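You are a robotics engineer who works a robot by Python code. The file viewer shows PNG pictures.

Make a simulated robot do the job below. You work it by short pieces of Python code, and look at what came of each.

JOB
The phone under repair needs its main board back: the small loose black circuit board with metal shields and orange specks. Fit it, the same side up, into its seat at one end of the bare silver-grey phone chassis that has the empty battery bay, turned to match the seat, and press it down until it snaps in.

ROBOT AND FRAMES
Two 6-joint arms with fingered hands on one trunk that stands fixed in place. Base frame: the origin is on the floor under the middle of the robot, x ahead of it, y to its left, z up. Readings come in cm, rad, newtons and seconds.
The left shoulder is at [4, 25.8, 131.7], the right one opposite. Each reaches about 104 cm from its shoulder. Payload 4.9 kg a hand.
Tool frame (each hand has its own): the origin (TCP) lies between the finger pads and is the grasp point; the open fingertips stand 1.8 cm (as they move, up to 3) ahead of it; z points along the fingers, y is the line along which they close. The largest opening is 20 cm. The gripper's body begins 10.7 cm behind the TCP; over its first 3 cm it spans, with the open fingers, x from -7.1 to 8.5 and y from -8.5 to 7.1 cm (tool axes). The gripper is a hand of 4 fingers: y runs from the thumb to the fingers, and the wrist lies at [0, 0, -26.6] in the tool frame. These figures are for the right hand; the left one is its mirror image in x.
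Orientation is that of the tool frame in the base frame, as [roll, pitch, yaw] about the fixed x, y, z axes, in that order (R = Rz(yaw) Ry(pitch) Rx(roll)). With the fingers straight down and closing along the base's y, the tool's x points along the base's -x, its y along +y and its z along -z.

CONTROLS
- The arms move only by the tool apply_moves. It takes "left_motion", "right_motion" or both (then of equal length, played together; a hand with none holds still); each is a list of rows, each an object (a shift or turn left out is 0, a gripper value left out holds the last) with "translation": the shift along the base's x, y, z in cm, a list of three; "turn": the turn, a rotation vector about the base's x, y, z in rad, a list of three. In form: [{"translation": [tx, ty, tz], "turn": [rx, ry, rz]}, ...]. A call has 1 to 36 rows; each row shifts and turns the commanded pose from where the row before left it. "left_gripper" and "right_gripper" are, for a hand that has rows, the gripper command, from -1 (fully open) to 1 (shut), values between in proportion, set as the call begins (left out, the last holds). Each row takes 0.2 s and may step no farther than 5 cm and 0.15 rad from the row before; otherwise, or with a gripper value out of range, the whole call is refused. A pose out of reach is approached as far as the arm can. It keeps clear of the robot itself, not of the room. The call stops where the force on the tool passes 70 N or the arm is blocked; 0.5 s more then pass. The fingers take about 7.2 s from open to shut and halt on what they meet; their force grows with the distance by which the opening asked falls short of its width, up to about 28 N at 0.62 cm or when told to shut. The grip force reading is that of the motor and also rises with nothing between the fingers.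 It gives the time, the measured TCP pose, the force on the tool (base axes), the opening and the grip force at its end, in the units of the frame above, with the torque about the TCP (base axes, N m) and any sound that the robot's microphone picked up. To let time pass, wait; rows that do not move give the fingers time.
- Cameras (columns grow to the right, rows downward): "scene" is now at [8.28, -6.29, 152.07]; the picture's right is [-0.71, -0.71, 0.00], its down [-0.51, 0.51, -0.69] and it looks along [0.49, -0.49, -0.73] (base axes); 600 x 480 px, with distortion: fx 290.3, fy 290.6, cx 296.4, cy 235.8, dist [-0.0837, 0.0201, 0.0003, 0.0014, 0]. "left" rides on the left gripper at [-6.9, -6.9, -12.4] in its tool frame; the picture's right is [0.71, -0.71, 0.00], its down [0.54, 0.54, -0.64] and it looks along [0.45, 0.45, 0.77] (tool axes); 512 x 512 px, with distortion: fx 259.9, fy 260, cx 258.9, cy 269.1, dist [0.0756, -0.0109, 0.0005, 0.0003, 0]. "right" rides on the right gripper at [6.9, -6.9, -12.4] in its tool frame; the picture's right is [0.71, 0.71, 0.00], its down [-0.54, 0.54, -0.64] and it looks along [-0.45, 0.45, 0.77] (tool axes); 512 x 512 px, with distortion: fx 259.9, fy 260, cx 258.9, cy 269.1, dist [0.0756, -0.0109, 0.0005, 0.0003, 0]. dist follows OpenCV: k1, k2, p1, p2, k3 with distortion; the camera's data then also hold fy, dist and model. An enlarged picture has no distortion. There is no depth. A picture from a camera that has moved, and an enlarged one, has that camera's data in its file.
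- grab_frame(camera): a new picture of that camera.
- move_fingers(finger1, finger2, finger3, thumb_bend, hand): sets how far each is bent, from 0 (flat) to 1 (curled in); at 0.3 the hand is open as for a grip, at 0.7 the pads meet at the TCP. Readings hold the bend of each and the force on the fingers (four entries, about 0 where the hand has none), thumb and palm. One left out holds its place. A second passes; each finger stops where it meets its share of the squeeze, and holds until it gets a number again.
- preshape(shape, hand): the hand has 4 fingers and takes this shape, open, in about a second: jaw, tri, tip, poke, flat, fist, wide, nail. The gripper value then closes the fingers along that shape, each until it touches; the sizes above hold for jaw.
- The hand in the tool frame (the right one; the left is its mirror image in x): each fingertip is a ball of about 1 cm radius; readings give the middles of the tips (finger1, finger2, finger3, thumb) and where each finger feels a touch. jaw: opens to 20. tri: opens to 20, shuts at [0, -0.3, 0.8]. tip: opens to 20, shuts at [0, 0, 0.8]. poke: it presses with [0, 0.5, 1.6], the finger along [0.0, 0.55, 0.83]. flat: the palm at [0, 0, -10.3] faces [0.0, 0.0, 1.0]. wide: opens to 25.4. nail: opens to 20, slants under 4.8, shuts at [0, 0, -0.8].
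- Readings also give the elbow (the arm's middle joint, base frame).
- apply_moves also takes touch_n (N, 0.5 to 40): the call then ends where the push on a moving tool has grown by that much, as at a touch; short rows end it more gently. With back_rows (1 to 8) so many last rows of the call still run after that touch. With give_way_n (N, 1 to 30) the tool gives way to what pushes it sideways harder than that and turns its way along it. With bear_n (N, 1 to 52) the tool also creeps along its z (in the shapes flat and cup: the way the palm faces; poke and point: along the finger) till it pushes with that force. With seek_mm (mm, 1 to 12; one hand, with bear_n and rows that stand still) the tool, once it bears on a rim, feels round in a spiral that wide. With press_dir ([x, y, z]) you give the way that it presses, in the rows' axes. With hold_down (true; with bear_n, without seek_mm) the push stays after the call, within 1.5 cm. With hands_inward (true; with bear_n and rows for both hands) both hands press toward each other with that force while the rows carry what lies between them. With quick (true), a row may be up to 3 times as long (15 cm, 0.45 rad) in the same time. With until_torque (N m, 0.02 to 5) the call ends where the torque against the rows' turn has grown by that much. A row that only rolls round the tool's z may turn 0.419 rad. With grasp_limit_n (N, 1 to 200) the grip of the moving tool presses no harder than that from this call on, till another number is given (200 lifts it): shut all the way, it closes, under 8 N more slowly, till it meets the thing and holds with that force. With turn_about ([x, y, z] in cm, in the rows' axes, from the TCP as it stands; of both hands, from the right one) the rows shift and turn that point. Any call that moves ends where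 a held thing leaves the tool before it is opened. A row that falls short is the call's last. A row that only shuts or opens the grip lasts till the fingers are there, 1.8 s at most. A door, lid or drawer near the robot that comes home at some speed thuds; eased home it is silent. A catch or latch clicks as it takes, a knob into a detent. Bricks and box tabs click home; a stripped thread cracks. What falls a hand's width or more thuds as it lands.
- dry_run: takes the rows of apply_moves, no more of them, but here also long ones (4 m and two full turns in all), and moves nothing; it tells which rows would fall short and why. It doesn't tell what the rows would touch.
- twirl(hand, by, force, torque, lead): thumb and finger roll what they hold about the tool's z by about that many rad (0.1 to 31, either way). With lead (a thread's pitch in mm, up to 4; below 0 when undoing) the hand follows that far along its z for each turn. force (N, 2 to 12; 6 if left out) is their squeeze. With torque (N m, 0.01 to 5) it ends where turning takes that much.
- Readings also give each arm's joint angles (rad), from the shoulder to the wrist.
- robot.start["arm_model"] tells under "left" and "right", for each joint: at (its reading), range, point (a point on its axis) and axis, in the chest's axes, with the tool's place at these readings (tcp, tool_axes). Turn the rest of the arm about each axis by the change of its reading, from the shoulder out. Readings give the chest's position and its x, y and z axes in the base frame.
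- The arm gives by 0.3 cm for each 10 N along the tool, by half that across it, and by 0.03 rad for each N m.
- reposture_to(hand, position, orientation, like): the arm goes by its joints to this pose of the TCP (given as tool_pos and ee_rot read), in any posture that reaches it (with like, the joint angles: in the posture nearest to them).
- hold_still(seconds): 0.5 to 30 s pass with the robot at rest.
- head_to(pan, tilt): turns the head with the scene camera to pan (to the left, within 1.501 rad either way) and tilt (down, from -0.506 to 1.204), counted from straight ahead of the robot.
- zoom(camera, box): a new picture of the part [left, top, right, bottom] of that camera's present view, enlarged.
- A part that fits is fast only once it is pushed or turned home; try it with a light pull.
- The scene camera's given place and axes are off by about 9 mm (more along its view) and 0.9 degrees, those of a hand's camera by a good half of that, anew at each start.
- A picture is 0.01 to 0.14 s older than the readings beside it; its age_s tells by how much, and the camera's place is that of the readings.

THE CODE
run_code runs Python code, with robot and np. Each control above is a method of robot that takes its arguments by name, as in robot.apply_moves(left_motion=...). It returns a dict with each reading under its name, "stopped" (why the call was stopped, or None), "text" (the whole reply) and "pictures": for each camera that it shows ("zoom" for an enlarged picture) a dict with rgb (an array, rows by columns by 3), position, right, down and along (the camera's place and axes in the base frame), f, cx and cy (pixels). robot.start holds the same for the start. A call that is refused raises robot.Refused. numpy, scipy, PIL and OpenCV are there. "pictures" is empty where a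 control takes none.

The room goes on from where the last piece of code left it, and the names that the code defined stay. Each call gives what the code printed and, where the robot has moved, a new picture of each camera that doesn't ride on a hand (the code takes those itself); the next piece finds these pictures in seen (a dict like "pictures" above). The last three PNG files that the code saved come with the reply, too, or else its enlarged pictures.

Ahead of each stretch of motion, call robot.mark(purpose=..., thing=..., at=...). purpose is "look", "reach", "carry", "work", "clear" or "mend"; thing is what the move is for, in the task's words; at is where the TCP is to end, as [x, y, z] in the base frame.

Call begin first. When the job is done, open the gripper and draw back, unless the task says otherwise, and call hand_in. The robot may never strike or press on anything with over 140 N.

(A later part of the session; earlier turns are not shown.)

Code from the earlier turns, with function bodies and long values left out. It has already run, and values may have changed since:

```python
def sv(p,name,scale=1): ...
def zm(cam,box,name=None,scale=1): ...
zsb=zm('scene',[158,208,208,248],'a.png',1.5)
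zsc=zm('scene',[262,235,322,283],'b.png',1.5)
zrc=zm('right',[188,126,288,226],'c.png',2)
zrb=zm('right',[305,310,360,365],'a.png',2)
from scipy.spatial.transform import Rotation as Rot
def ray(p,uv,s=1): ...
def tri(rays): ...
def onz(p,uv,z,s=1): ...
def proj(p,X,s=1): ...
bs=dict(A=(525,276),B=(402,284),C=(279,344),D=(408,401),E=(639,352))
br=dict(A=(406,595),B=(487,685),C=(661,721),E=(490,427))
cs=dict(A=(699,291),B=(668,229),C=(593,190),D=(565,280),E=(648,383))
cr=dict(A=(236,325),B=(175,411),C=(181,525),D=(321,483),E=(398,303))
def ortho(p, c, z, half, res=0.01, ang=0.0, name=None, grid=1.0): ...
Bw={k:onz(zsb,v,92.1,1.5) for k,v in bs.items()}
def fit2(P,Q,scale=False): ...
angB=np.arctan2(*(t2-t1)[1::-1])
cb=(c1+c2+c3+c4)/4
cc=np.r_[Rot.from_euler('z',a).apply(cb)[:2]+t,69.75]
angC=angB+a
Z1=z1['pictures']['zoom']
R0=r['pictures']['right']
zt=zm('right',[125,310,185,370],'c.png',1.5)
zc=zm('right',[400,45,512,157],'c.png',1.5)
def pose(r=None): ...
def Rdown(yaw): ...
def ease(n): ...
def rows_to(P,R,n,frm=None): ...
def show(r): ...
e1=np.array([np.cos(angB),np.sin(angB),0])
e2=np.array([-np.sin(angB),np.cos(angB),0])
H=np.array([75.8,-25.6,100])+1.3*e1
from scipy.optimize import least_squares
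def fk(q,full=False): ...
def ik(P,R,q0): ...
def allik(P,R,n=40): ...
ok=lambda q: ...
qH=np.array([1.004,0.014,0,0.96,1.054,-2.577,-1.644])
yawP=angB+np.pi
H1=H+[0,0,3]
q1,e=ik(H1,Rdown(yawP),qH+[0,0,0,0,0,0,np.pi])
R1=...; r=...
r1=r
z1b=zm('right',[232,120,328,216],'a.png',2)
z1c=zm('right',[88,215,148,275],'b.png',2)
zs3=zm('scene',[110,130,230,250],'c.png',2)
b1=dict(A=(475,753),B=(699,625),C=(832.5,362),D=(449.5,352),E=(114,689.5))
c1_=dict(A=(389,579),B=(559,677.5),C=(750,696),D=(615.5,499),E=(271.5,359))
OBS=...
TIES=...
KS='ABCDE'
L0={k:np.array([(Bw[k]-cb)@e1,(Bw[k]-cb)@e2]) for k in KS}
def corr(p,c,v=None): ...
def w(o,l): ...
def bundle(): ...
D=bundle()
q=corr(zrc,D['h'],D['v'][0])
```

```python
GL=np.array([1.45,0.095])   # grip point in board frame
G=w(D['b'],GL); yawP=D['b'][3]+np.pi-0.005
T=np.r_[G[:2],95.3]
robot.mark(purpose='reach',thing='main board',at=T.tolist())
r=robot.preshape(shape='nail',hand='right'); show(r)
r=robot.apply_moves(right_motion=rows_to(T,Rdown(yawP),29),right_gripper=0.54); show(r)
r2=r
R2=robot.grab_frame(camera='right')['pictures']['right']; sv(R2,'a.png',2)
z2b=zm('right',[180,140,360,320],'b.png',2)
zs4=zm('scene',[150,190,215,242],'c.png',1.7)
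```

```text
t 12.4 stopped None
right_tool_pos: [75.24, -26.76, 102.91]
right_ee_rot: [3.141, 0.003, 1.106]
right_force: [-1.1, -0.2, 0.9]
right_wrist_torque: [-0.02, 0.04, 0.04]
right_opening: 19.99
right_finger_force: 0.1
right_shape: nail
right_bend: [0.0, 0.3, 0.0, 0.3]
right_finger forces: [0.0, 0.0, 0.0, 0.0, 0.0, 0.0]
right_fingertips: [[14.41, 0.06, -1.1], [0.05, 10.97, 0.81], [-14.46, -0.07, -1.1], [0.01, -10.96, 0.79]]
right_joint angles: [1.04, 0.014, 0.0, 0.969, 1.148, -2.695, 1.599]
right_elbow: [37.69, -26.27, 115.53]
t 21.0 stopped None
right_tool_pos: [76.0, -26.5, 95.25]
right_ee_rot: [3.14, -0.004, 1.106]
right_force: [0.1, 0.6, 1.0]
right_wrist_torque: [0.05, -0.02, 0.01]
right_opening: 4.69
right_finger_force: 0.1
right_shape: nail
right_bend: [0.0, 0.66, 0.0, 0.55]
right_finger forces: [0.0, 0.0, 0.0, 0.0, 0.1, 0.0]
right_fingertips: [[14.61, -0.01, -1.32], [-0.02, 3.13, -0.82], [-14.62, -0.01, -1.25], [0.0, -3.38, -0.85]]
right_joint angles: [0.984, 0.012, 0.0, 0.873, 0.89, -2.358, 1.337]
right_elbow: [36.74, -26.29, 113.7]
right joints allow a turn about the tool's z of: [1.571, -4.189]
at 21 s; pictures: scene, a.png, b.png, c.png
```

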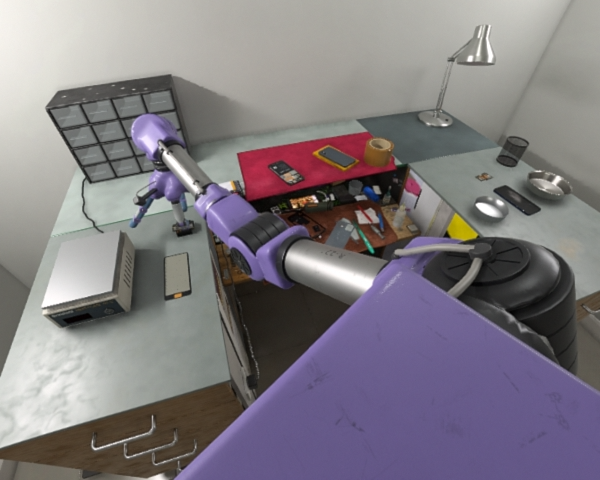

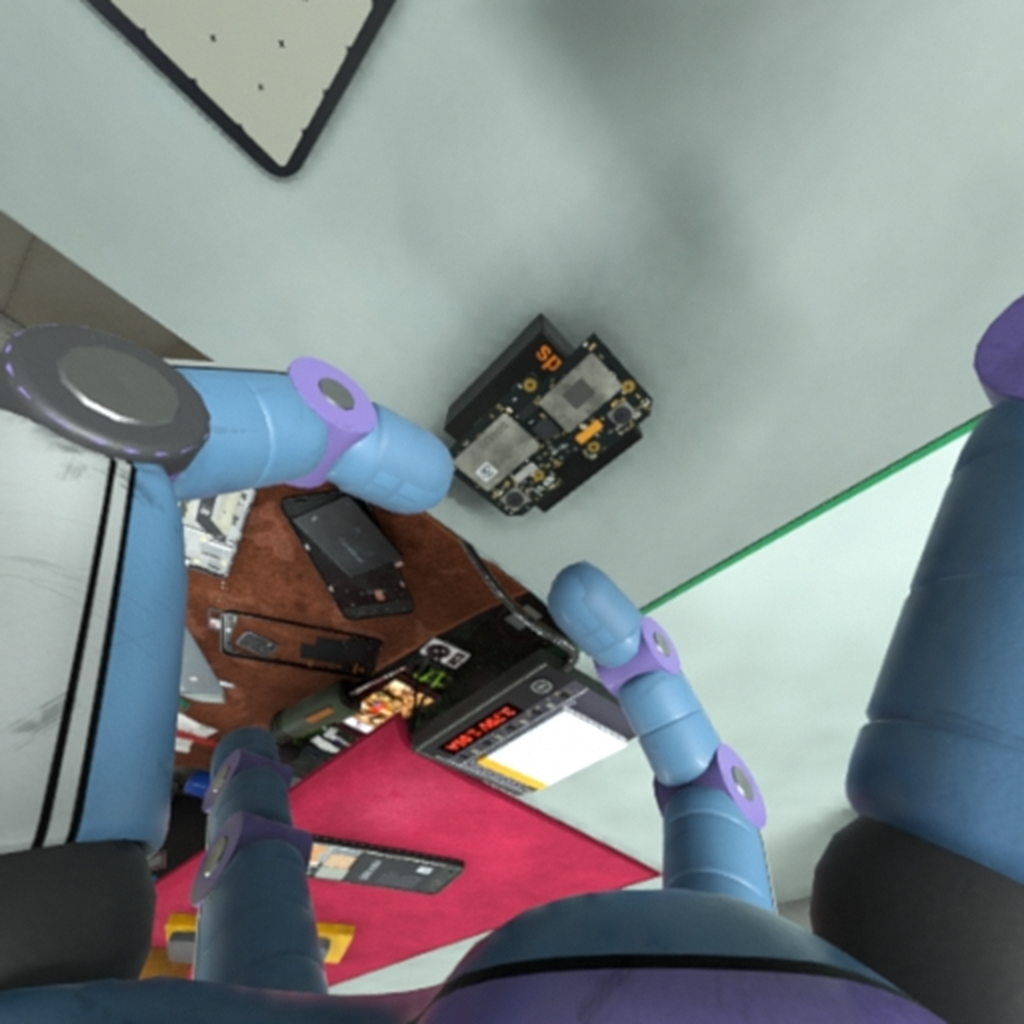

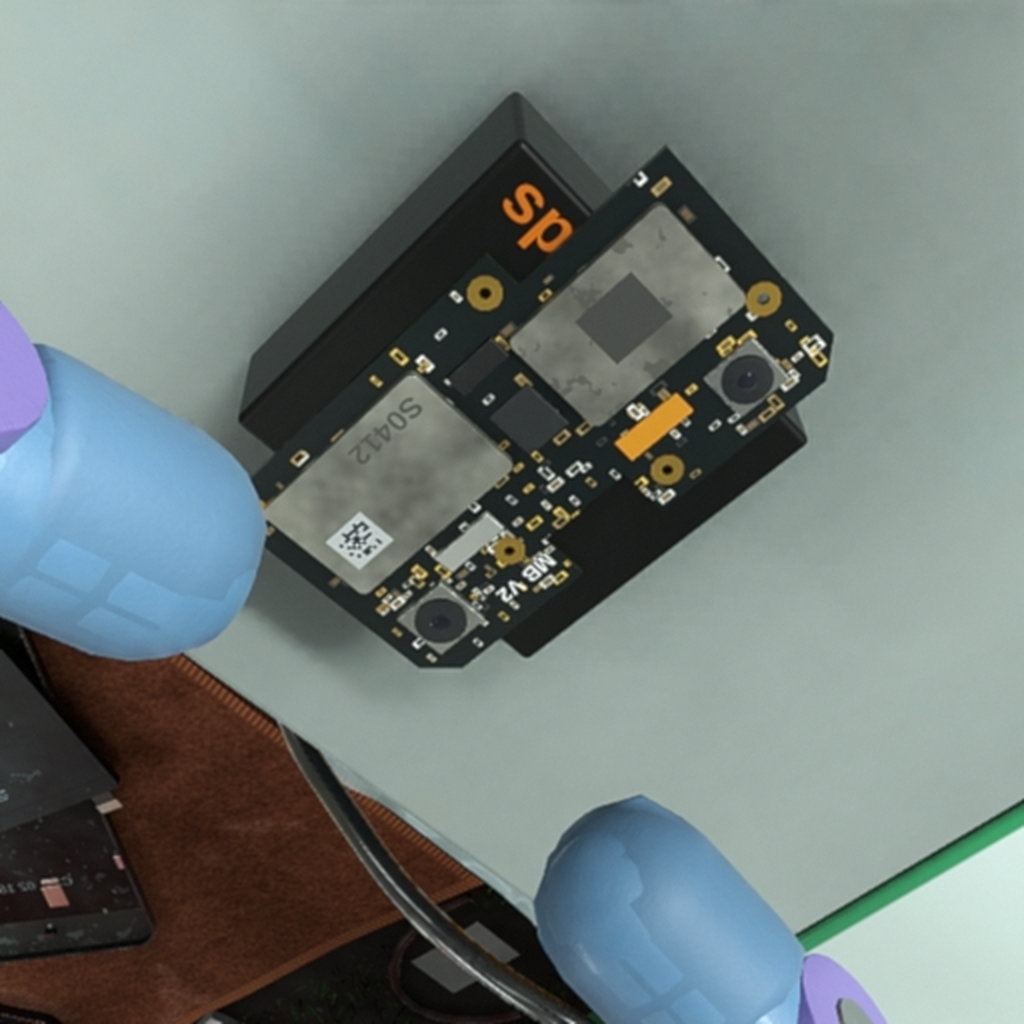

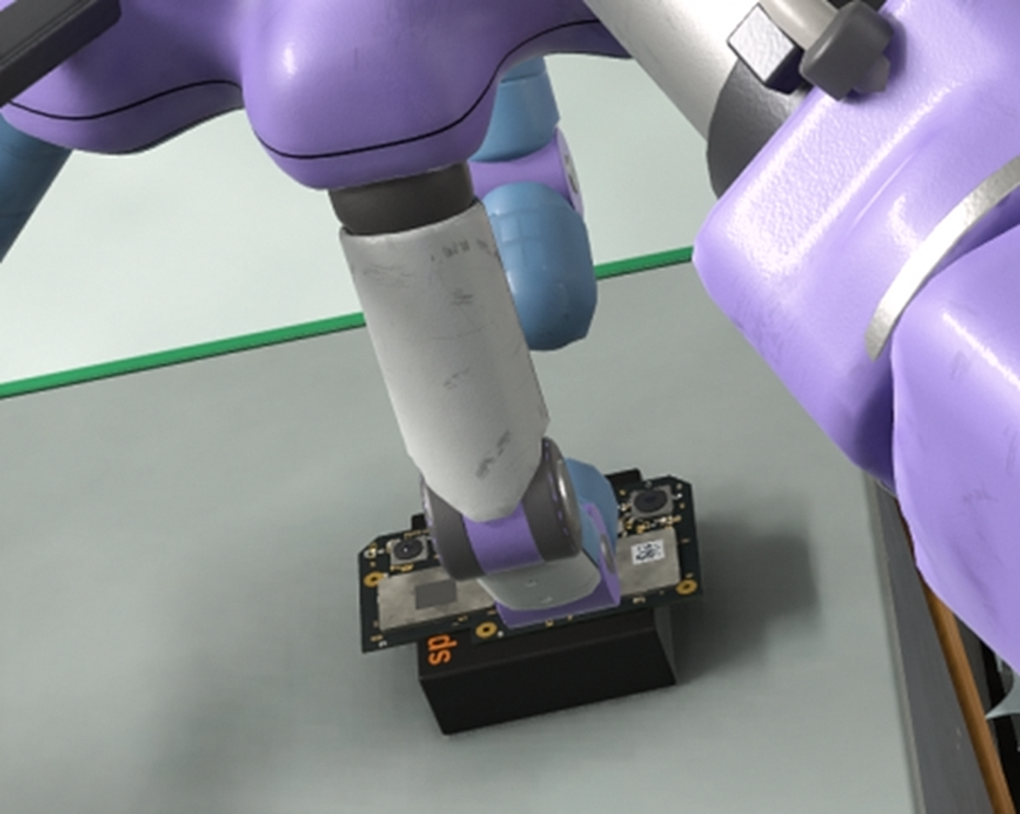

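```python
b2=dict(A=(509.5,550.5),B=(667,469.5),C=(763,298.5),D=(485,293))
OBS.append((z2b,'h',2,'b',b2,2))
D=bundle()
z2f=zm('right',[262,270,347,355],'a.png',2)
z2t=zm('right',[145,178,235,268],'b.png',2)
zs5=zm('scene',[172,192,202,216],'c.png',1.7)
```

```text
cost 24.56697985093122 51
h [ 0.2386 -0.1876  0.345  -0.0018  0.0022  0.0014] [0.1596 0.2283 0.2761 0.0019 0.0028 0.0035]
s [ 0.1673 -0.3098 -1.8784 -0.0001 -0.0055 -0.0015] [0.3505 0.3364 0.4291 0.003  0.0031 0.0036]
b [ 76.6375 -24.9099  91.8313  -2.0294] [0.1289 0.1387 0.3239 0.0043]
c [ 54.9904 -56.6024  70.5651  -3.3459] [0.0972 0.0933 0.3764 0.0047]
{'A': array([1.1943, 1.1115]), 'B': array([-0.9041,  1.6222]), 'C': array([-3.0169,  0.7396]), 'D': array([-0.9305, -1.4779]), 'E': array([ 2.9802, -1.5069])}
{0: array([-0.002 , -0.    , -0.0156,  0.    ,  0.0001,  0.0002]), 1: array([-0.0214,  0.0075, -0.0245,  0.0002,  0.0005, -0.0001]), 2: array([ 0.0254, -0.0079,  0.0353, -0.0004, -0.0006, -0.0001]), 's': None}
[[ 75.5779 -48.1332  88.6111]
 [102.0314 -63.7107  90.2329]]
at 21 s; pictures: a.png, b.png, c.png
```

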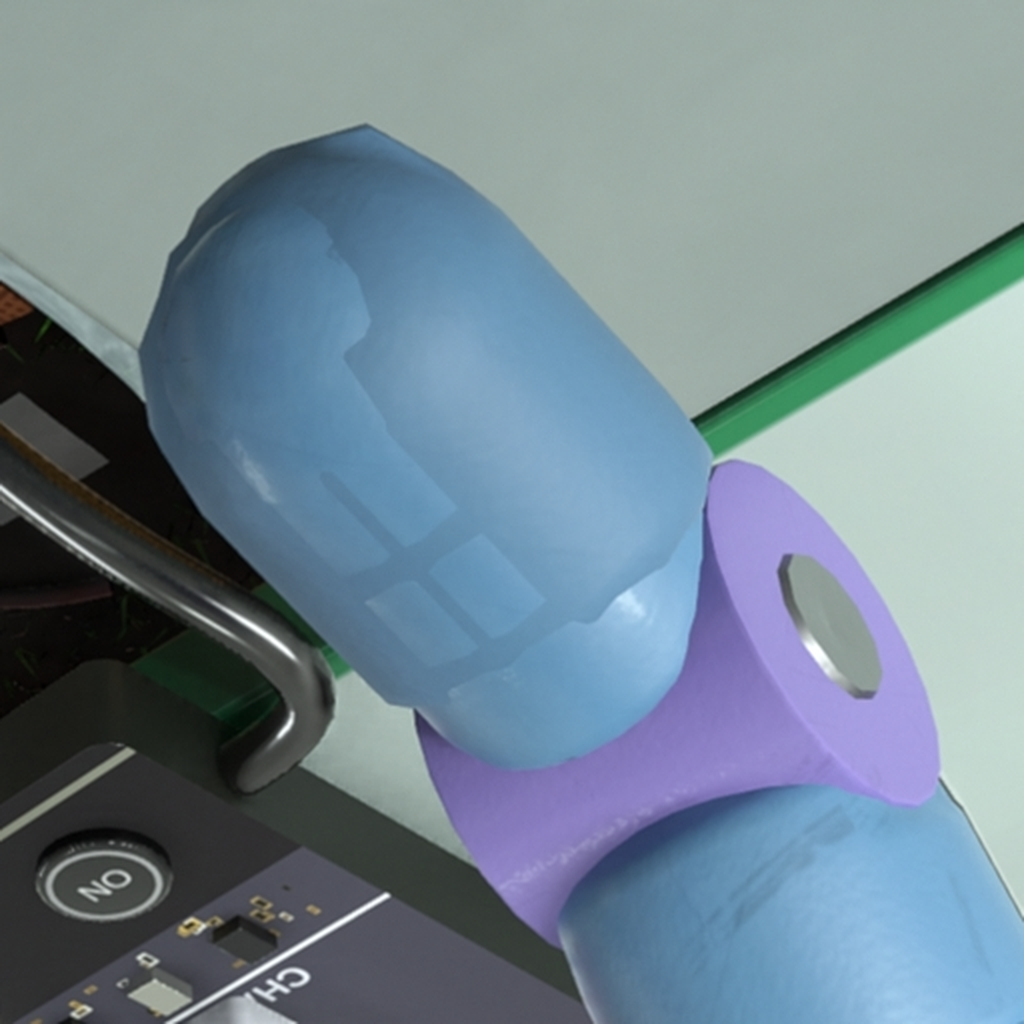

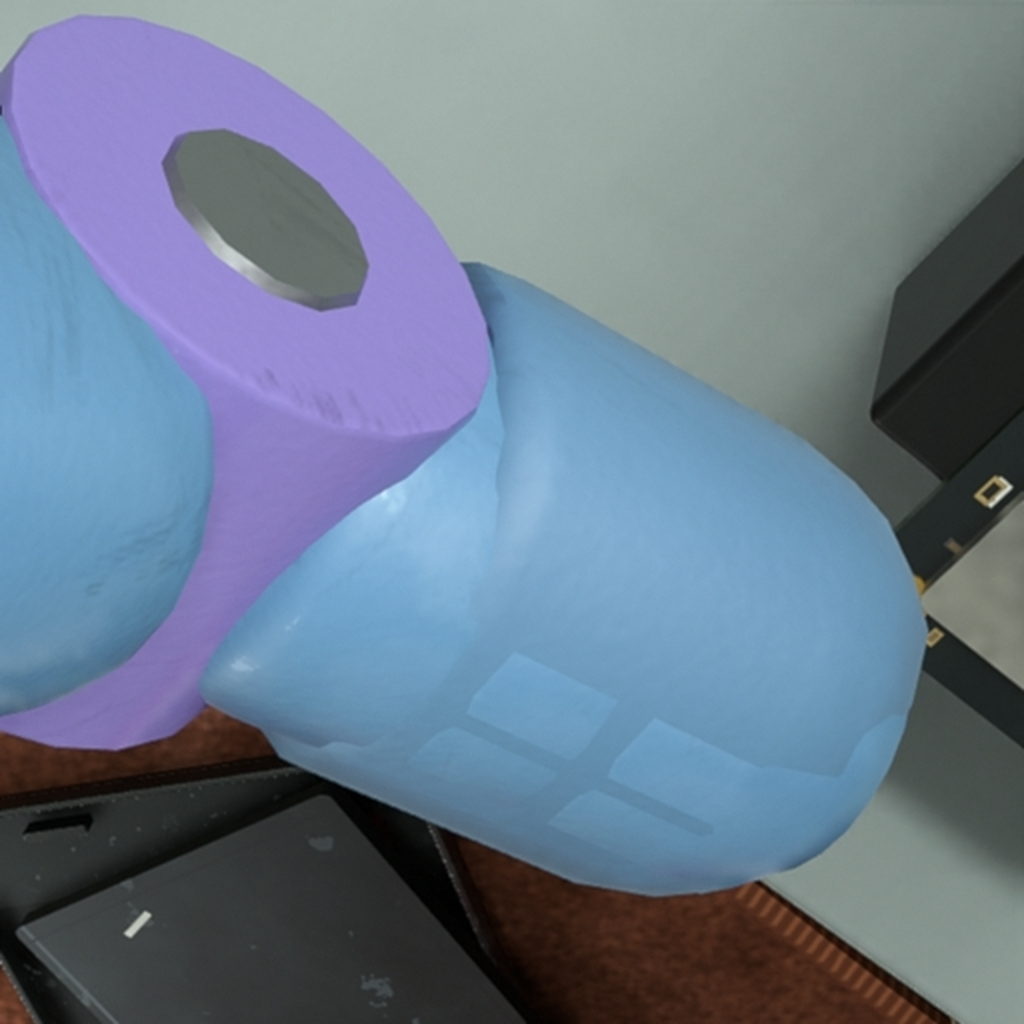

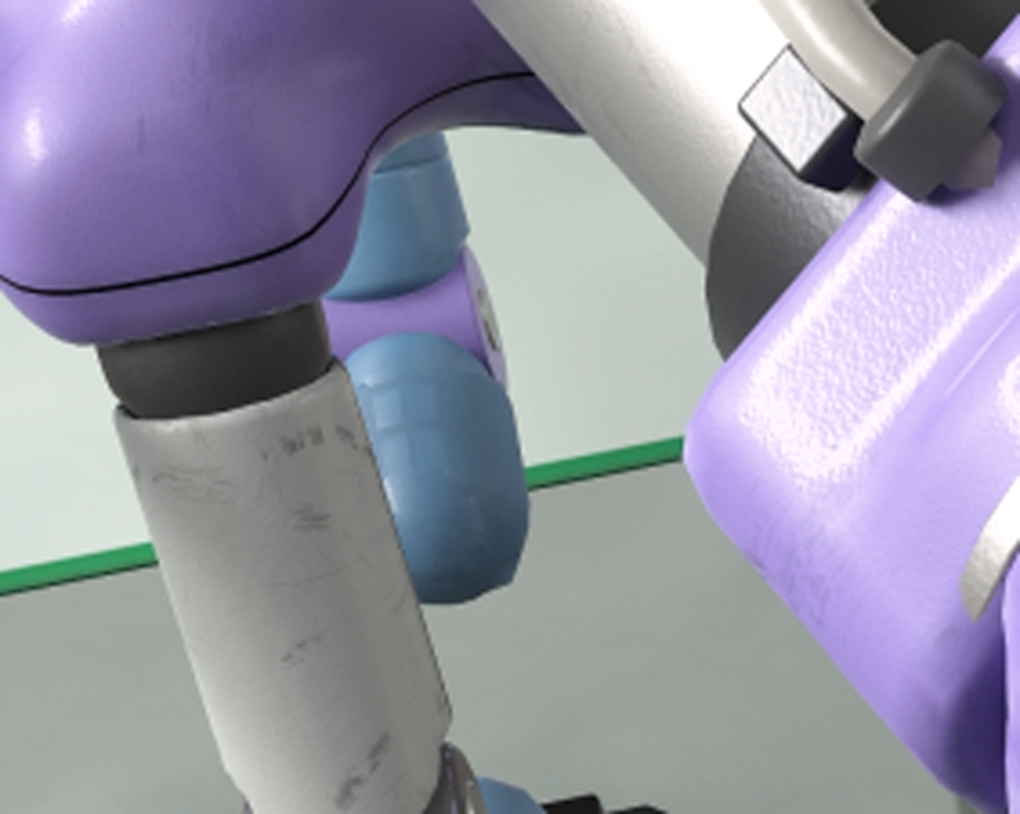

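```python
p2,Rt2=pose(r2)
def to_tool(q,r):
    p,R=pose(r);Ri=R.inv();o=dict(q)
    o.update(position=Ri.apply(q['position']-p),right=Ri.apply(q['right']),down=Ri.apply(q['down']),along=Ri.apply(q['along']));return o
def ball(q,uvs,s):
    ds=np.array([ray(q,u,s)[1] for u in uvs]);n=np.linalg.lstsq(ds,np.ones(len(ds)),rcond=None)[0]
    c=1/np.linalg.norm(n);return n*c,np.sqrt(1-c*c)
def onx(q,uv,x,s):
    o,d=ray(q,uv,s);return o+d*(x-o[0])/d[0]
for hh in (np.zeros(6),D['h']):
    qf=to_tool(corr(z2f,hh),r2);qt=to_tool(corr(z2t,hh),r2);print(qf['position'])
    for q,uvs in ((qf,[(141,355),(152,430),(167,258),(200,205),(270,153),(205,515),(500,207)]),(qt,[(927,630),(870,800),(800,863),(660,895),(887,520),(570,882),(800,436)])):
        n,sn=ball(q,uvs,2);t=-q['position'][0]/n[0];print(' ball',q['position']+n*t,'r',sn*t)
    print(' nail',[onx(qf,(367,124),x,2) for x in (0.5,0.6,0.7)])
    print(' joint f',onx(qf,(830,627),1.1,2),' joint t',onx(qt,(265,215),1.1,2))
qs=to_tool(corr(zs5,D['s']),r2)
n,sn=ball(qs,[(528,505),(523,555),(470,600),(440,603),(418,600),(522,470)],1.7);t=(np.array([0,3.2,-.83])-qs['position'])@n;c=qs['position']+n*t;print('scene ball',c,sn*t)
o,d=ray(qs,(514,580),1.7)
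for dz in (0.9,1.0,1.1,1.2): print(o+d*(c[2]+dz-o[2])/d[2]-c)
```

```text
[  7.0405  -7.0095 -12.4131]
 ball [ 0.      2.8725 -1.1239] r 1.099414987329263
 ball [ 0.     -3.882  -1.1849] r 1.1096194912881083
 nail [array([0.5   , 2.5809, 0.0429]), array([ 0.6   ,  2.4342, -0.1475]), array([ 0.7   ,  2.2876, -0.338 ])]
 joint f [ 1.1     5.1657 -2.2032]  joint t [ 1.1    -6.3404 -2.2395]
[  7.1537  -6.7857 -12.0281]
 ball [-0.      3.3068 -0.5681] r 1.118652164137462
 ball [ 0.     -3.5671 -0.6128] r 1.1286660686949939
 nail [array([0.5   , 3.0273, 0.6376]), array([0.6   , 2.8798, 0.4472]), array([0.7   , 2.7323, 0.2569])]
 joint f [ 1.1     5.6763 -1.6407]  joint t [ 1.1    -6.0693 -1.6486]
scene ball [ 0.1773  3.1558 -0.8106] 1.1270670487816963
[-0.6771 -0.4825  0.9   ]
[-0.6577 -0.3577  1.    ]
[-0.6384 -0.2328  1.1   ]
[-0.619  -0.1079  1.2   ]
at 21 s; pictures: none, as the robot has not moved
```

```python
BALLS=[(z2f,'h',r2,[(141,355),(152,430),(167,258),(200,205),(270,153),(205,515),(500,207)],2,[0,3.2,-0.82]),
(z2t,'h',r2,[(927,630),(870,800),(800,863),(660,895),(887,520),(570,882),(800,436)],2,[0,-3.4,-0.85]),
(zt,'h',robot.start,[(228,245),(270,185),(320,155),(430,134),(500,158),(550,205),(585,310)],1.5,[-10.93,0,0.8]),
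(zc,'h',robot.start,[(121,410),(135,315),(215,200),(300,148),(135,470)],1.5,[10.92,0,0.8]),
(zrb,'h',robot.start,[(622,410),(660,305),(730,222),(800,190),(860,184),(940,197),(1010,228)],2,[0,10.93,0.8]),
(zs5,'s',r2,[(528,505),(523,555),(470,600),(440,603),(418,600),(522,470)],1.7,[0,3.2,-0.82])]
def ballres(d,rb):
    res=[]
    for (p,cam,rr,uvs,s,c),dc in zip(BALLS,d['B']):
        q=to_tool(corr(p,d[cam]),rr);X=np.array(c)+dc
        for u in uvs:
            o,dd=ray(q,u,s);res.append((np.linalg.norm(np.cross(X-o,dd))-rb)/0.025)
        res+=list(dc/np.array([0.05,0.06,0.05]))
    return res
def bundle(verbose=True):
    vs=sorted({o[2] for o in OBS if o[1]=='h'});nb=3*len(BALLS)+1
    def un(x):
        d=dict(h=x[:6],s=x[6:12],b=x[12:16],c=x[16:20],L={k:x[20+2*i:22+2*i] for i,k in enumerate(KS)})
        d['v']={v:x[30+6*i:36+6*i] for i,v in enumerate(vs)};d['v']['s']=None
        d['T']=x[30+6*len(vs):-nb].reshape(-1,3);d['B']=x[-nb:-1].reshape(-1,3);d['r']=x[-1];return d
    def f(x):
        d=un(x);res=[]
        for p,cam,v,ob,uv,s in OBS:
            q=corr(p,d[cam],d['v'][v])
            for k in uv: res+=list((proj(q,w(d[ob],d['L'][k]),s)-uv[k])/0.8)
        for T,tt in zip(d['T'],TIES):
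            for p,cam,v,uv,s in tt: res+=list((proj(corr(p,d[cam],d['v'][v]),T,s)-uv)/1.5)
        res+=list(d['h']/[.3,.3,.5,.006,.006,.006])+list(d['s']/[.5,.5,1.2,.01,.01,.01])
        for v in vs: res+=list(d['v'][v]/[.04,.04,.04,.0015,.0015,.0015])
        dl=np.array([d['L'][k]-L0[k] for k in KS]);l0=np.array([L0[k] for k in KS])
        res+=list(dl.mean(0)*1000)+[100*np.sum(l0[:,0]*dl[:,1]-l0[:,1]*dl[:,0])]
        return np.array(res+ballres(d,d['r']))
    T0=[tri([ray(p,uv,s) for p,_,_,uv,s in tt])[0] for tt in TIES]
    x0=np.r_[D['h'],D['s'],D['b'],D['c'],np.concatenate([D['L'][k] for k in KS]),np.zeros(6*len(vs)),np.ravel(T0),np.zeros(nb-1),1.08]
    s=least_squares(f,x0,method='lm');d=un(s.x);sd=un(np.sqrt(np.diag(np.linalg.inv(s.jac.T@s.jac))))
    print('cost',2*s.cost,len(s.fun)-len(x0))
    for k in 'hsbcr': print(k,d[k],sd[k])
    if verbose: print(d['L']);print(d['v']);print(d['B'])
    return d
D=bundle()
print('grip point',w(D['b'],GL), 'in tool',Rt2.inv().apply(w(D['b'],GL)-p2))
q=corr(z2b,D['h'],D['v'][2]);ortho(q,D['b'][:2],D['b'][2],4,res=0.008,ang=D['b'][3],name='a.png')
q=corr(zrb,D['h'],D['v'][0]);ortho(q,D['b'][:2],D['b'][2],4,res=0.008,ang=D['b'][3],name='b.png');
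```

```text
cost 79.627637780718 89
h [ 0.1483 -0.1187  0.6682 -0.0017  0.0015  0.0007] [0.0448 0.0377 0.0546 0.0017 0.0017 0.002 ]
s [ 0.141  -0.4441 -1.1811 -0.0001 -0.006  -0.0021] [0.2729 0.2685 0.1332 0.0027 0.0026 0.0023]
b [ 76.608  -25.122   91.8245  -2.0288] [0.0484 0.0373 0.0563 0.0023]
c [ 55.1242 -56.6126  70.7151  -3.3452] [0.069  0.0682 0.128  0.0029]
r 1.0764983106945418 0.008946488620135251
{'A': array([1.1839, 1.1037]), 'B': array([-0.898 ,  1.6101]), 'C': array([-2.9941,  0.7342]), 'D': array([-0.9251, -1.4649]), 'E': array([ 2.9564, -1.4946])}
{0: array([-0.0029,  0.0035, -0.0258,  0.0005,  0.0004,  0.0006]), 1: array([-0.0003,  0.0177, -0.0205,  0.0001,  0.0001,  0.0004]), 2: array([ 0.0364, -0.0032,  0.0757, -0.001 , -0.0014, -0.0002]), 's': None}
[[-0.0089 -0.1263  0.0562]
 [ 0.002  -0.1439  0.031 ]
 [ 0.0093  0.1315 -0.0333]
 [ 0.0452  0.1084 -0.0396]
 [ 0.0028  0.0863 -0.0675]
 [-0.0467 -0.0507  0.0503]]
grip point [ 76.052  -26.4646  91.8245] in tool [0.0413 0.0252 3.4257]
at 21 s; pictures: a.png, b.png
```

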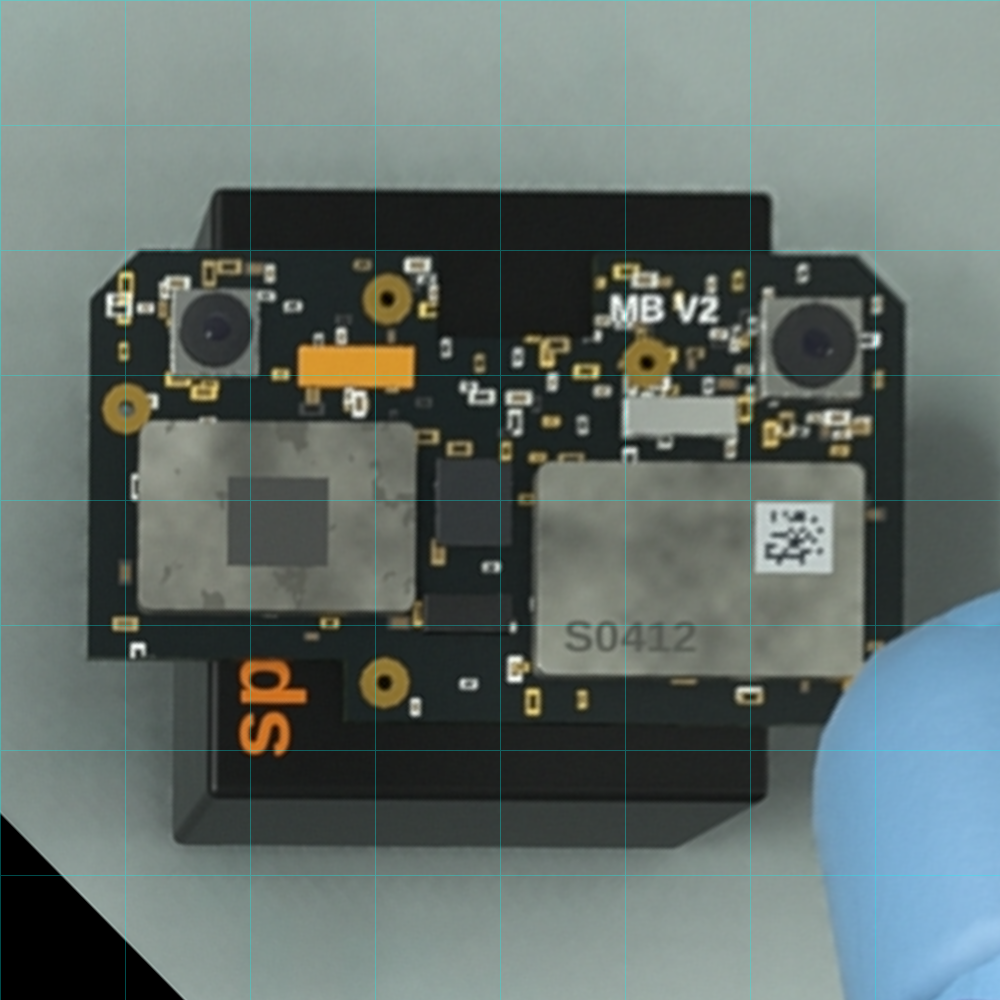

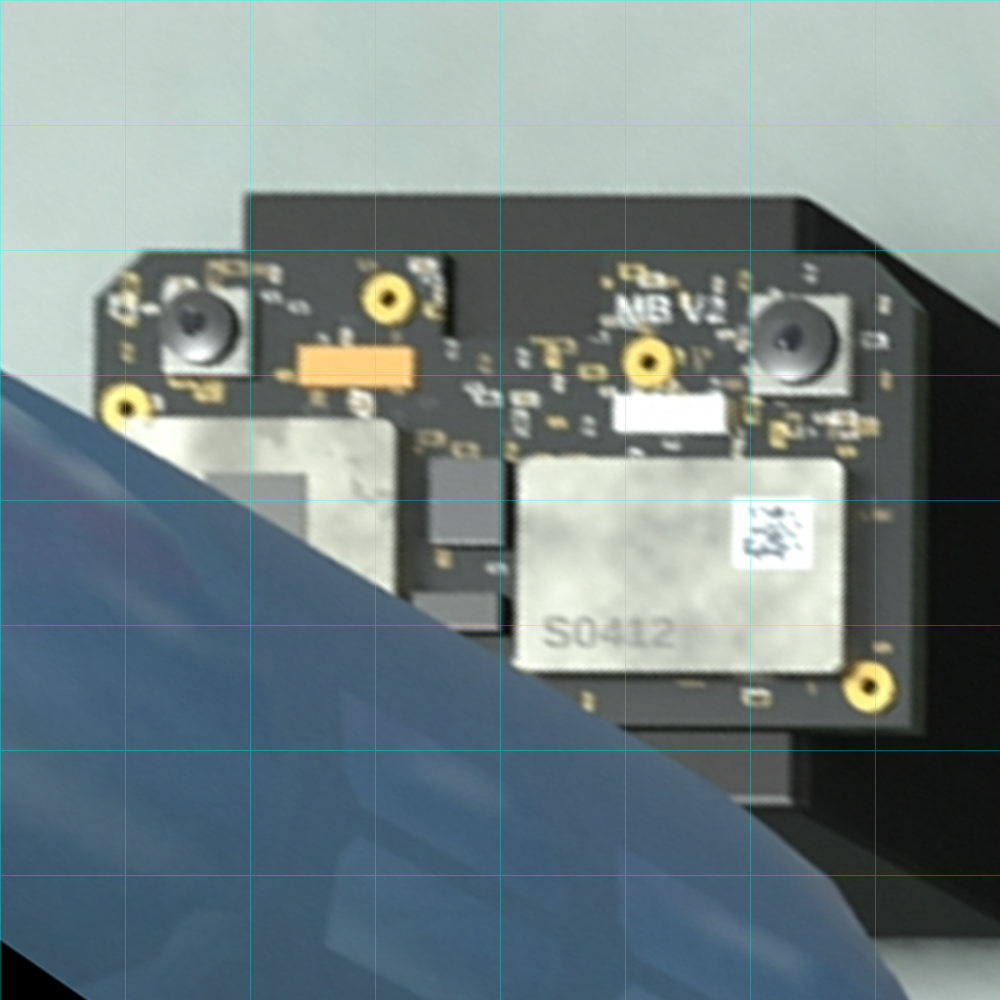

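```python
G=w(D['b'],GL)
T=np.r_[(G+0.12*e2)[:2],92.6]
robot.mark(purpose='reach',thing='main board',at=[T[0],T[1],91.9])
r=robot.apply_moves(right_motion=rows_to(T,None,6),right_gripper=0.665); show(r)
r3=r
z3b=zm('right',[200,170,350,320],'a.png',2)
zs6=zm('scene',[165,203,207,240],'b.png',1.7)
```

```text
t 22.7 stopped None
right_tool_pos: [76.23, -26.54, 92.73]
right_ee_rot: [3.14, -0.004, 1.106]
right_force: [-0.1, 0.0, 0.1]
right_wrist_torque: [-0.01, 0.03, 0.01]
right_opening: 3.41
right_finger_force: 0.0
right_shape: nail
right_bend: [0.0, 0.69, 0.0, 0.58]
right_finger forces: [0.0, 0.1, 0.0, 0.0, 0.0, 0.1]
right_fingertips: [[14.61, -0.01, -1.32], [-0.02, 2.63, -0.86], [-14.62, -0.01, -1.25], [0.06, -2.71, -0.77]]
right_joint angles: [0.97, 0.012, 0.0, 0.831, 0.824, -2.26, 1.272]
right_elbow: [36.69, -26.18, 113.13]
right joints allow a turn about the tool's z of: [1.745, -4.189]
at 23 s; pictures: scene, a.png, b.png
```

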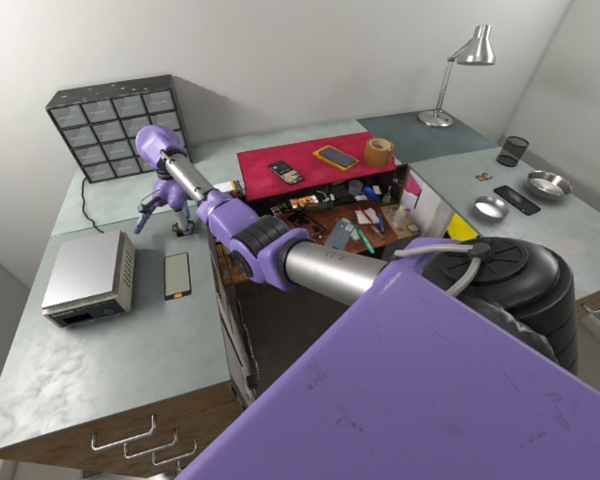

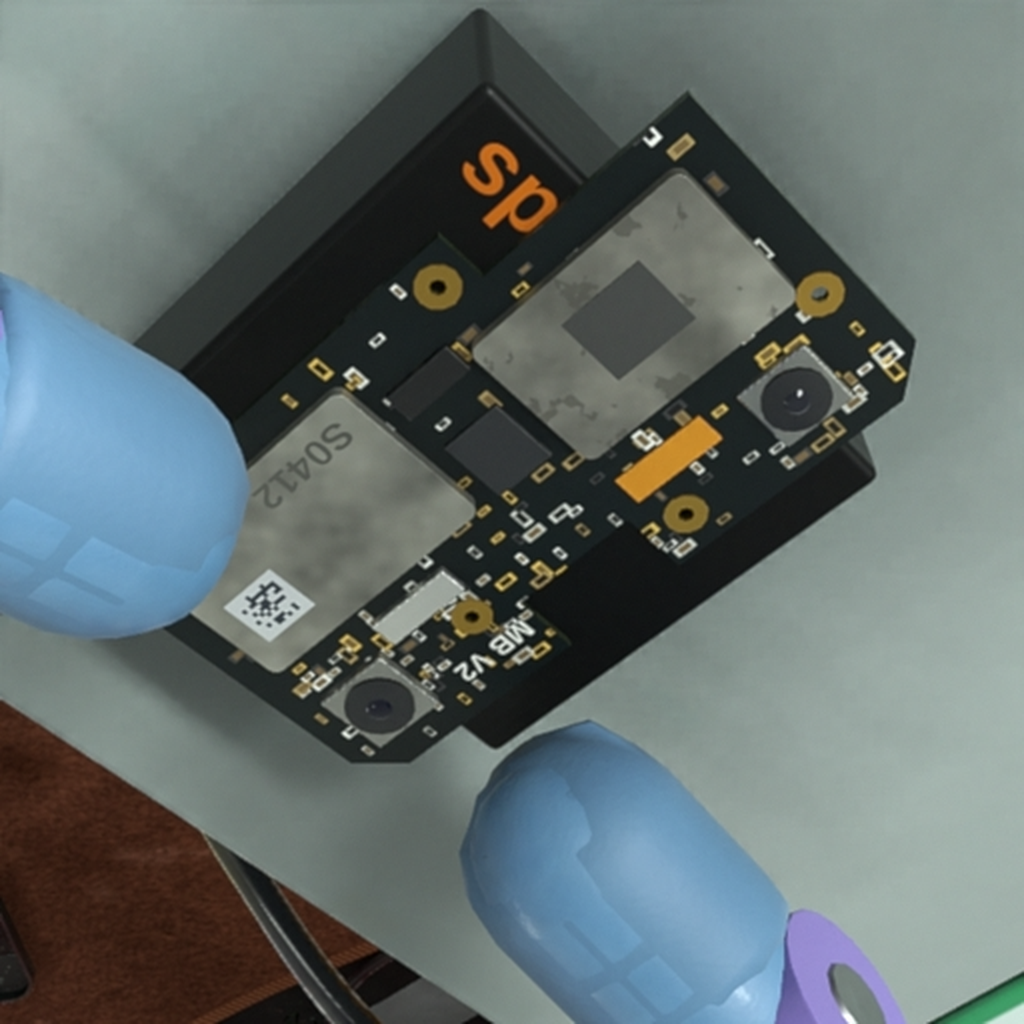

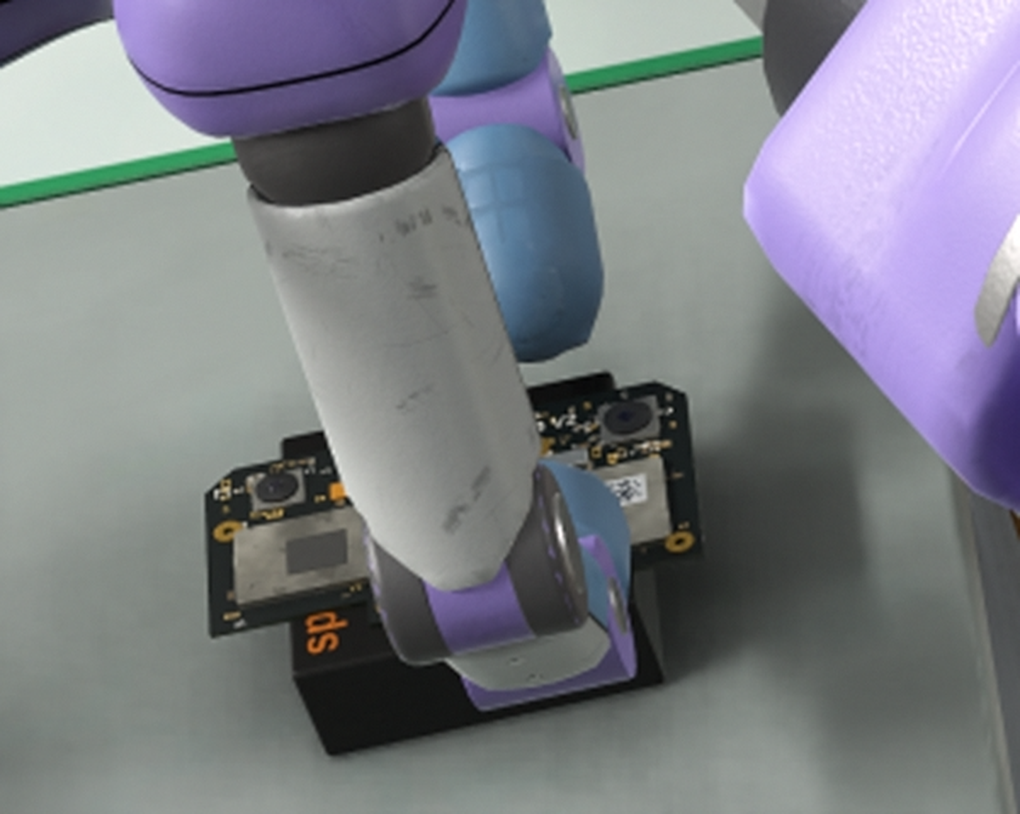

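```python
b3=dict(A=(472,616.5),B=(686,514),C=(820,293.5),D=(438,287))
OBS.append((z3b,'h',3,'b',b3,2))
BALLS+= [(z3b,'h',r3,[(460,853),(468,893),(475,797),(497,763),(535,736),(500,940),(660,765)],2,[0,2.63,-0.83]),
(z3b,'h',r3,[(248,492),(216,582),(175,621),(98,638),(226,422),(45,632),(175,372)],2,[0,-2.71,-0.8])]
D=bundle()
def tob(X,o):
    d=np.array(X)-o[:3];c,s=np.cos(o[3]),np.sin(o[3]);return np.array([c*d[0]+s*d[1],-s*d[0]+c*d[1],d[2]])
p3,Rt3=pose(r3)
for i in (-2,-1):
    print(tob(p3+Rt3.apply(BALLS[i][5]),D['b']),tob(p3+D['v'][3][:3]+Rt3.apply(BALLS[i][5]+D['B'][i]),D['b']))
q=corr(z3b,D['h'],D['v'][3])
for h in (0.5,0.6,0.7,0.8): print(tob(onz(q,(588,720),D['b'][2]+h,2),D['b']),tob(onz(corr(zs6,D['s']),(589,342),D['b'][2]+h,1.7),D['b']))
```

```text
cost 152.03346387602346 111
h [ 0.2043 -0.0106  0.6731 -0.0006  0.0009  0.0016] [0.0383 0.0332 0.0512 0.0016 0.0016 0.0019]
s [ 0.109  -0.5312 -1.1931 -0.0012 -0.0059 -0.0012] [0.2695 0.267  0.1269 0.0027 0.0025 0.0023]
b [ 76.6636 -25.1304  91.8267  -2.0295] [0.0397 0.0342 0.0489 0.0022]
c [ 55.141  -56.5948  70.6752  -3.3454] [0.0664 0.0652 0.1146 0.0028]
r 1.066413952081319 0.007108675992114215
{'A': array([1.1838, 1.1033]), 'B': array([-0.8986,  1.6113]), 'C': array([-2.9953,  0.7341]), 'D': array([-0.9242, -1.4647]), 'E': array([ 2.9574, -1.4956])}
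{0: array([-0.0057, -0.0094, -0.036 ,  0.0004,  0.0006,  0.0001]), 1: array([-0.0133,  0.0456, -0.0502,  0.0005,  0.0004,  0.0009]), 2: array([ 0.0238,  0.0305,  0.0491, -0.0001, -0.0009,  0.0001]), 3: array([ 0.0221, -0.0434,  0.0566, -0.0013, -0.001 , -0.0009]), 's': None}
[[-0.025  -0.0611  0.004 ]
 [-0.0137 -0.0478 -0.0161]
 [ 0.002   0.1974 -0.0666]
 [ 0.0349  0.2011 -0.0642]
 [-0.0133  0.1386 -0.1205]
 [-0.0497 -0.0336  0.0355]
 [ 0.0438 -0.1992  0.1404]
 [ 0.0384 -0.2309  0.0871]]
[1.4754 2.864  1.7375] [1.4589 2.7043 1.6536]
[ 1.4425 -2.4759  1.699 ] [ 1.4315 -2.6673  1.6683]
[1.0118 2.4298 0.5   ] [2.1574 2.4873 0.5   ]
[0.9588 2.3575 0.6   ] [2.1757 2.3683 0.6   ]
[0.9058 2.2851 0.7   ] [2.1941 2.2493 0.7   ]
[0.8527 2.2127 0.8   ] [2.2124 2.1302 0.8   ]
at 23 s; pictures: none, as the robot has not moved
```

```python
for p,rr in ((zrb,robot.start),(z1b,r1),(z2b,r2),(z2f,r2),(z3b,r3)):
    t_=to_tool(corr(p,np.zeros(6)),rr);print(t_['position'],t_['right'],t_['down'],t_['along'], p['position'], fk(np.array(rr['right_joint angles']))[0]-rr['right_tool_pos'])
```

```text
[  7.0856  -6.7185 -12.414 ] [ 0.7067  0.7075 -0.0003] [-0.5425  0.5417 -0.6421] [-0.4541  0.4539  0.7667] [ 35.09 -53.1  124.77] [ 0.0169 -0.0056 -0.1604]
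[  7.0159  -7.0532 -12.5153] [ 0.7073  0.7069 -0.0003] [-0.5406  0.5407 -0.6445] [-0.4554  0.456   0.7646] [ 72.08 -17.27 115.4 ] [-0.0325 -0.1215  0.0104]
[  7.0405  -7.0095 -12.4131] [0.7076 0.7066 0.0009] [-0.5405  0.542  -0.6435] [-0.4552  0.4549  0.7654] [ 72.85 -17.1  107.68] [-0.0015 -0.0963 -0.062 ]
[  7.0405  -7.0095 -12.4131] [0.7076 0.7066 0.0009] [-0.5405  0.542  -0.6435] [-0.4552  0.4549  0.7654] [ 72.85 -17.1  107.68] [-0.0015 -0.0963 -0.062 ]
[  7.1202  -7.1619 -12.273 ] [0.708  0.7062 0.0016] [-0.5399  0.5426 -0.6435] [-0.4553  0.4548  0.7654] [ 72.98 -17.   105.02] [-0.0901 -0.0768 -0.201 ]
at 23 s; pictures: none, as the robot has not moved
```

```python
s40,c40=np.sin(0.70),np.cos(0.70);k=2**-.5
CM=np.array([[k,k,0],[-c40*k,c40*k,-s40],[-s40*k,s40*k,c40]]).T;CP=np.array([6.93,-6.93,-12.4])
def intool(p,h):
    q=dict(p);q.update(position=CP,right=CM[:,0],down=CM[:,1],along=CM[:,2]);return corr(q,h)
def toolpose(p,v=None):
    q=corr(p,np.zeros(6),v);M=np.array([q['right'],q['down'],q['along']]).T@CM.T
    return q['position']-M@CP,Rot.from_matrix(M)
def ballres(d,rb):
    res=[]
    for (p,cam,rr,uvs,s,c),dc in zip(BALLS,d['B']):
        X=np.array(c)+dc
        if cam=='h': q=intool(p,d['h'])
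        else:
            q=corr(p,d['s']);pp,RR=toolpose(z2b,d['v'][2]);X=pp+RR.apply(X)
        for u in uvs:
            o,dd=ray(q,u,s);res.append((np.linalg.norm(np.cross(X-o,dd))-rb)/0.025)
        res+=list(dc/np.array([0.05,0.06,0.05]))
    return res
D=bundle()
p3,Rt3=toolpose(z3b,D['v'][3]);print(p3,Rt3.as_euler('xyz'),tob(p3,D['b']))
for i in (-2,-1):
    print(tob(p3+Rt3.apply(BALLS[i][5]),D['b']),tob(p3+Rt3.apply(BALLS[i][5]+D['B'][i]),D['b']))
q=corr(z3b,D['h'],D['v'][3])
for h in (0.5,0.6,0.7,0.8): print(tob(onz(q,(588,720),D['b'][2]+h,2),D['b']),tob(onz(corr(zs6,D['s']),(589,342),D['b'][2]+h,1.7),D['b']))
```

```text
cost 74.79075385385109 111
h [ 0.2887 -0.1455  0.5814 -0.0009  0.0017  0.0024] [0.0385 0.0331 0.051  0.0016 0.0016 0.0019]
s [ 0.1078 -0.4297 -1.5108 -0.0016 -0.0059 -0.0008] [0.2692 0.2676 0.1284 0.0027 0.0025 0.0023]
b [ 76.6997 -24.9828  91.7415  -2.0301] [0.0396 0.0378 0.05   0.0022]
c [ 55.0876 -56.5488  70.4962  -3.3462] [0.0671 0.0652 0.1146 0.0028]
r 1.0745667979248346 0.007159287288563624
{'A': array([1.1885, 1.107 ]), 'B': array([-0.9015,  1.6171]), 'C': array([-3.0059,  0.7366]), 'D': array([-0.9269, -1.4705]), 'E': array([ 2.969 , -1.5016])}
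{0: array([ 0.0078, -0.0114, -0.0276, -0.0002, -0.0002, -0.0001]), 1: array([-0.0272,  0.0402, -0.0392,  0.0005,  0.0011,  0.0004]), 2: array([ 0.0112,  0.019 ,  0.0251,  0.0002, -0.0006, -0.0003]), 3: array([ 0.0081, -0.0468,  0.0386, -0.0012, -0.0006, -0.0011]), 's': None}
[[ 0.0307 -0.0055  0.0166]
 [ 0.0428 -0.0134  0.0152]
 [-0.0422  0.0013 -0.0599]
 [ 0.0444  0.0099 -0.011 ]
 [-0.0555  0.0444 -0.0625]
 [-0.0613 -0.0553  0.0567]
 [ 0.0221  0.0068  0.0323]
 [ 0.0068 -0.039   0.01  ]]
[ 76.1036 -26.3215  92.6456] [ 3.1407 -0.0028  1.1062] [1.4642 0.0592 0.9041]
[1.4804 2.6884 1.7364] [1.4583 2.6954 1.7041]
[ 1.452  -2.6515  1.7017] [ 1.445  -2.6904  1.6916]
[1.0179 2.4414 0.5   ] [2.165 2.498 0.5  ]
[0.9649 2.369  0.6   ] [2.1834 2.379  0.6   ]
[0.912  2.2965 0.7   ] [2.2018 2.26   0.7   ]
[0.859  2.2241 0.8   ] [2.2203 2.1411 0.8   ]
at 23 s; pictures: none, as the robot has not moved
```

```python
def rel(d,n,turn=(0,0,0)): return [dict(translation=(np.array(d)*k).tolist(),turn=(np.array(turn,float)*k).tolist()) for k in np.diff(ease(n))]
still=lambda n:[dict(translation=[0,0,0]) for _ in range(n)]
r=robot.apply_moves(right_motion=rel(0.09*e2-0.08*e1+[0,0,-0.5],3),right_gripper=0.70); show(r)
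r=robot.apply_moves(right_motion=still(4),bear_n=3); show(r)
r4=r
z4b=zm('right',[200,170,350,320],'a.png',2)
zs7=zm('scene',[165,203,207,240],'b.png',1.7)
print(tob(toolpose(z4b)[0],D['b']))
```

```text
t 23.8 stopped None
right_tool_pos: [76.29, -26.43, 92.33]
right_ee_rot: [3.14, -0.004, 1.106]
right_force: [1.8, -0.3, -0.6]
right_wrist_torque: [-0.01, -0.02, 0.0]
right_opening: 2.94
right_finger_force: 0.1
right_shape: nail
right_bend: [0.0, 0.7, 0.0, 0.59]
right_finger forces: [0.0, 0.1, 0.0, 0.1, 0.0, 0.0]
right_fingertips: [[14.46, -0.02, -1.13], [0.02, 2.44, -0.78], [-14.49, 0.03, -1.21], [0.03, -2.5, -0.81]]
right_joint angles: [0.97, 0.01, 0.0, 0.82, 0.81, -2.241, 1.26]
right_elbow: [36.69, -26.18, 113.13]
right joints allow a turn about the tool's z of: [1.745, -4.189]
t 24.8 stopped None
right_tool_pos: [76.3, -26.37, 91.9]
right_ee_rot: [3.138, -0.004, 1.106]
right_force: [-0.3, -0.1, 2.5]
right_mean force: [0.07, -0.02, 0.8]
right_wrist_torque: [-0.02, 0.02, 0.03]
right_opening: 2.98
right_finger_force: 0.1
right_shape: nail
right_bend: [0.0, 0.7, 0.0, 0.59]
right_finger forces: [0.1, 0.9, 0.0, 0.0, 1.6, 0.0]
right_fingertips: [[14.46, -0.02, -1.13], [0.02, 2.44, -0.78], [-14.4, 0.01, -1.16], [0.03, -2.5, -0.81]]
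right_touch: [-, [-0.21, 1.72, 0.15], -, [-0.21, -1.77, 0.11]]
right_joint angles: [0.969, 0.01, 0.0, 0.815, 0.801, -2.227, 1.251]
right_elbow: [36.48, -26.05, 112.89]
right joints allow a turn about the tool's z of: [1.745, -4.189]
[1.2274 0.1034 0.2144]
at 25 s; pictures: scene, a.png, b.png
```

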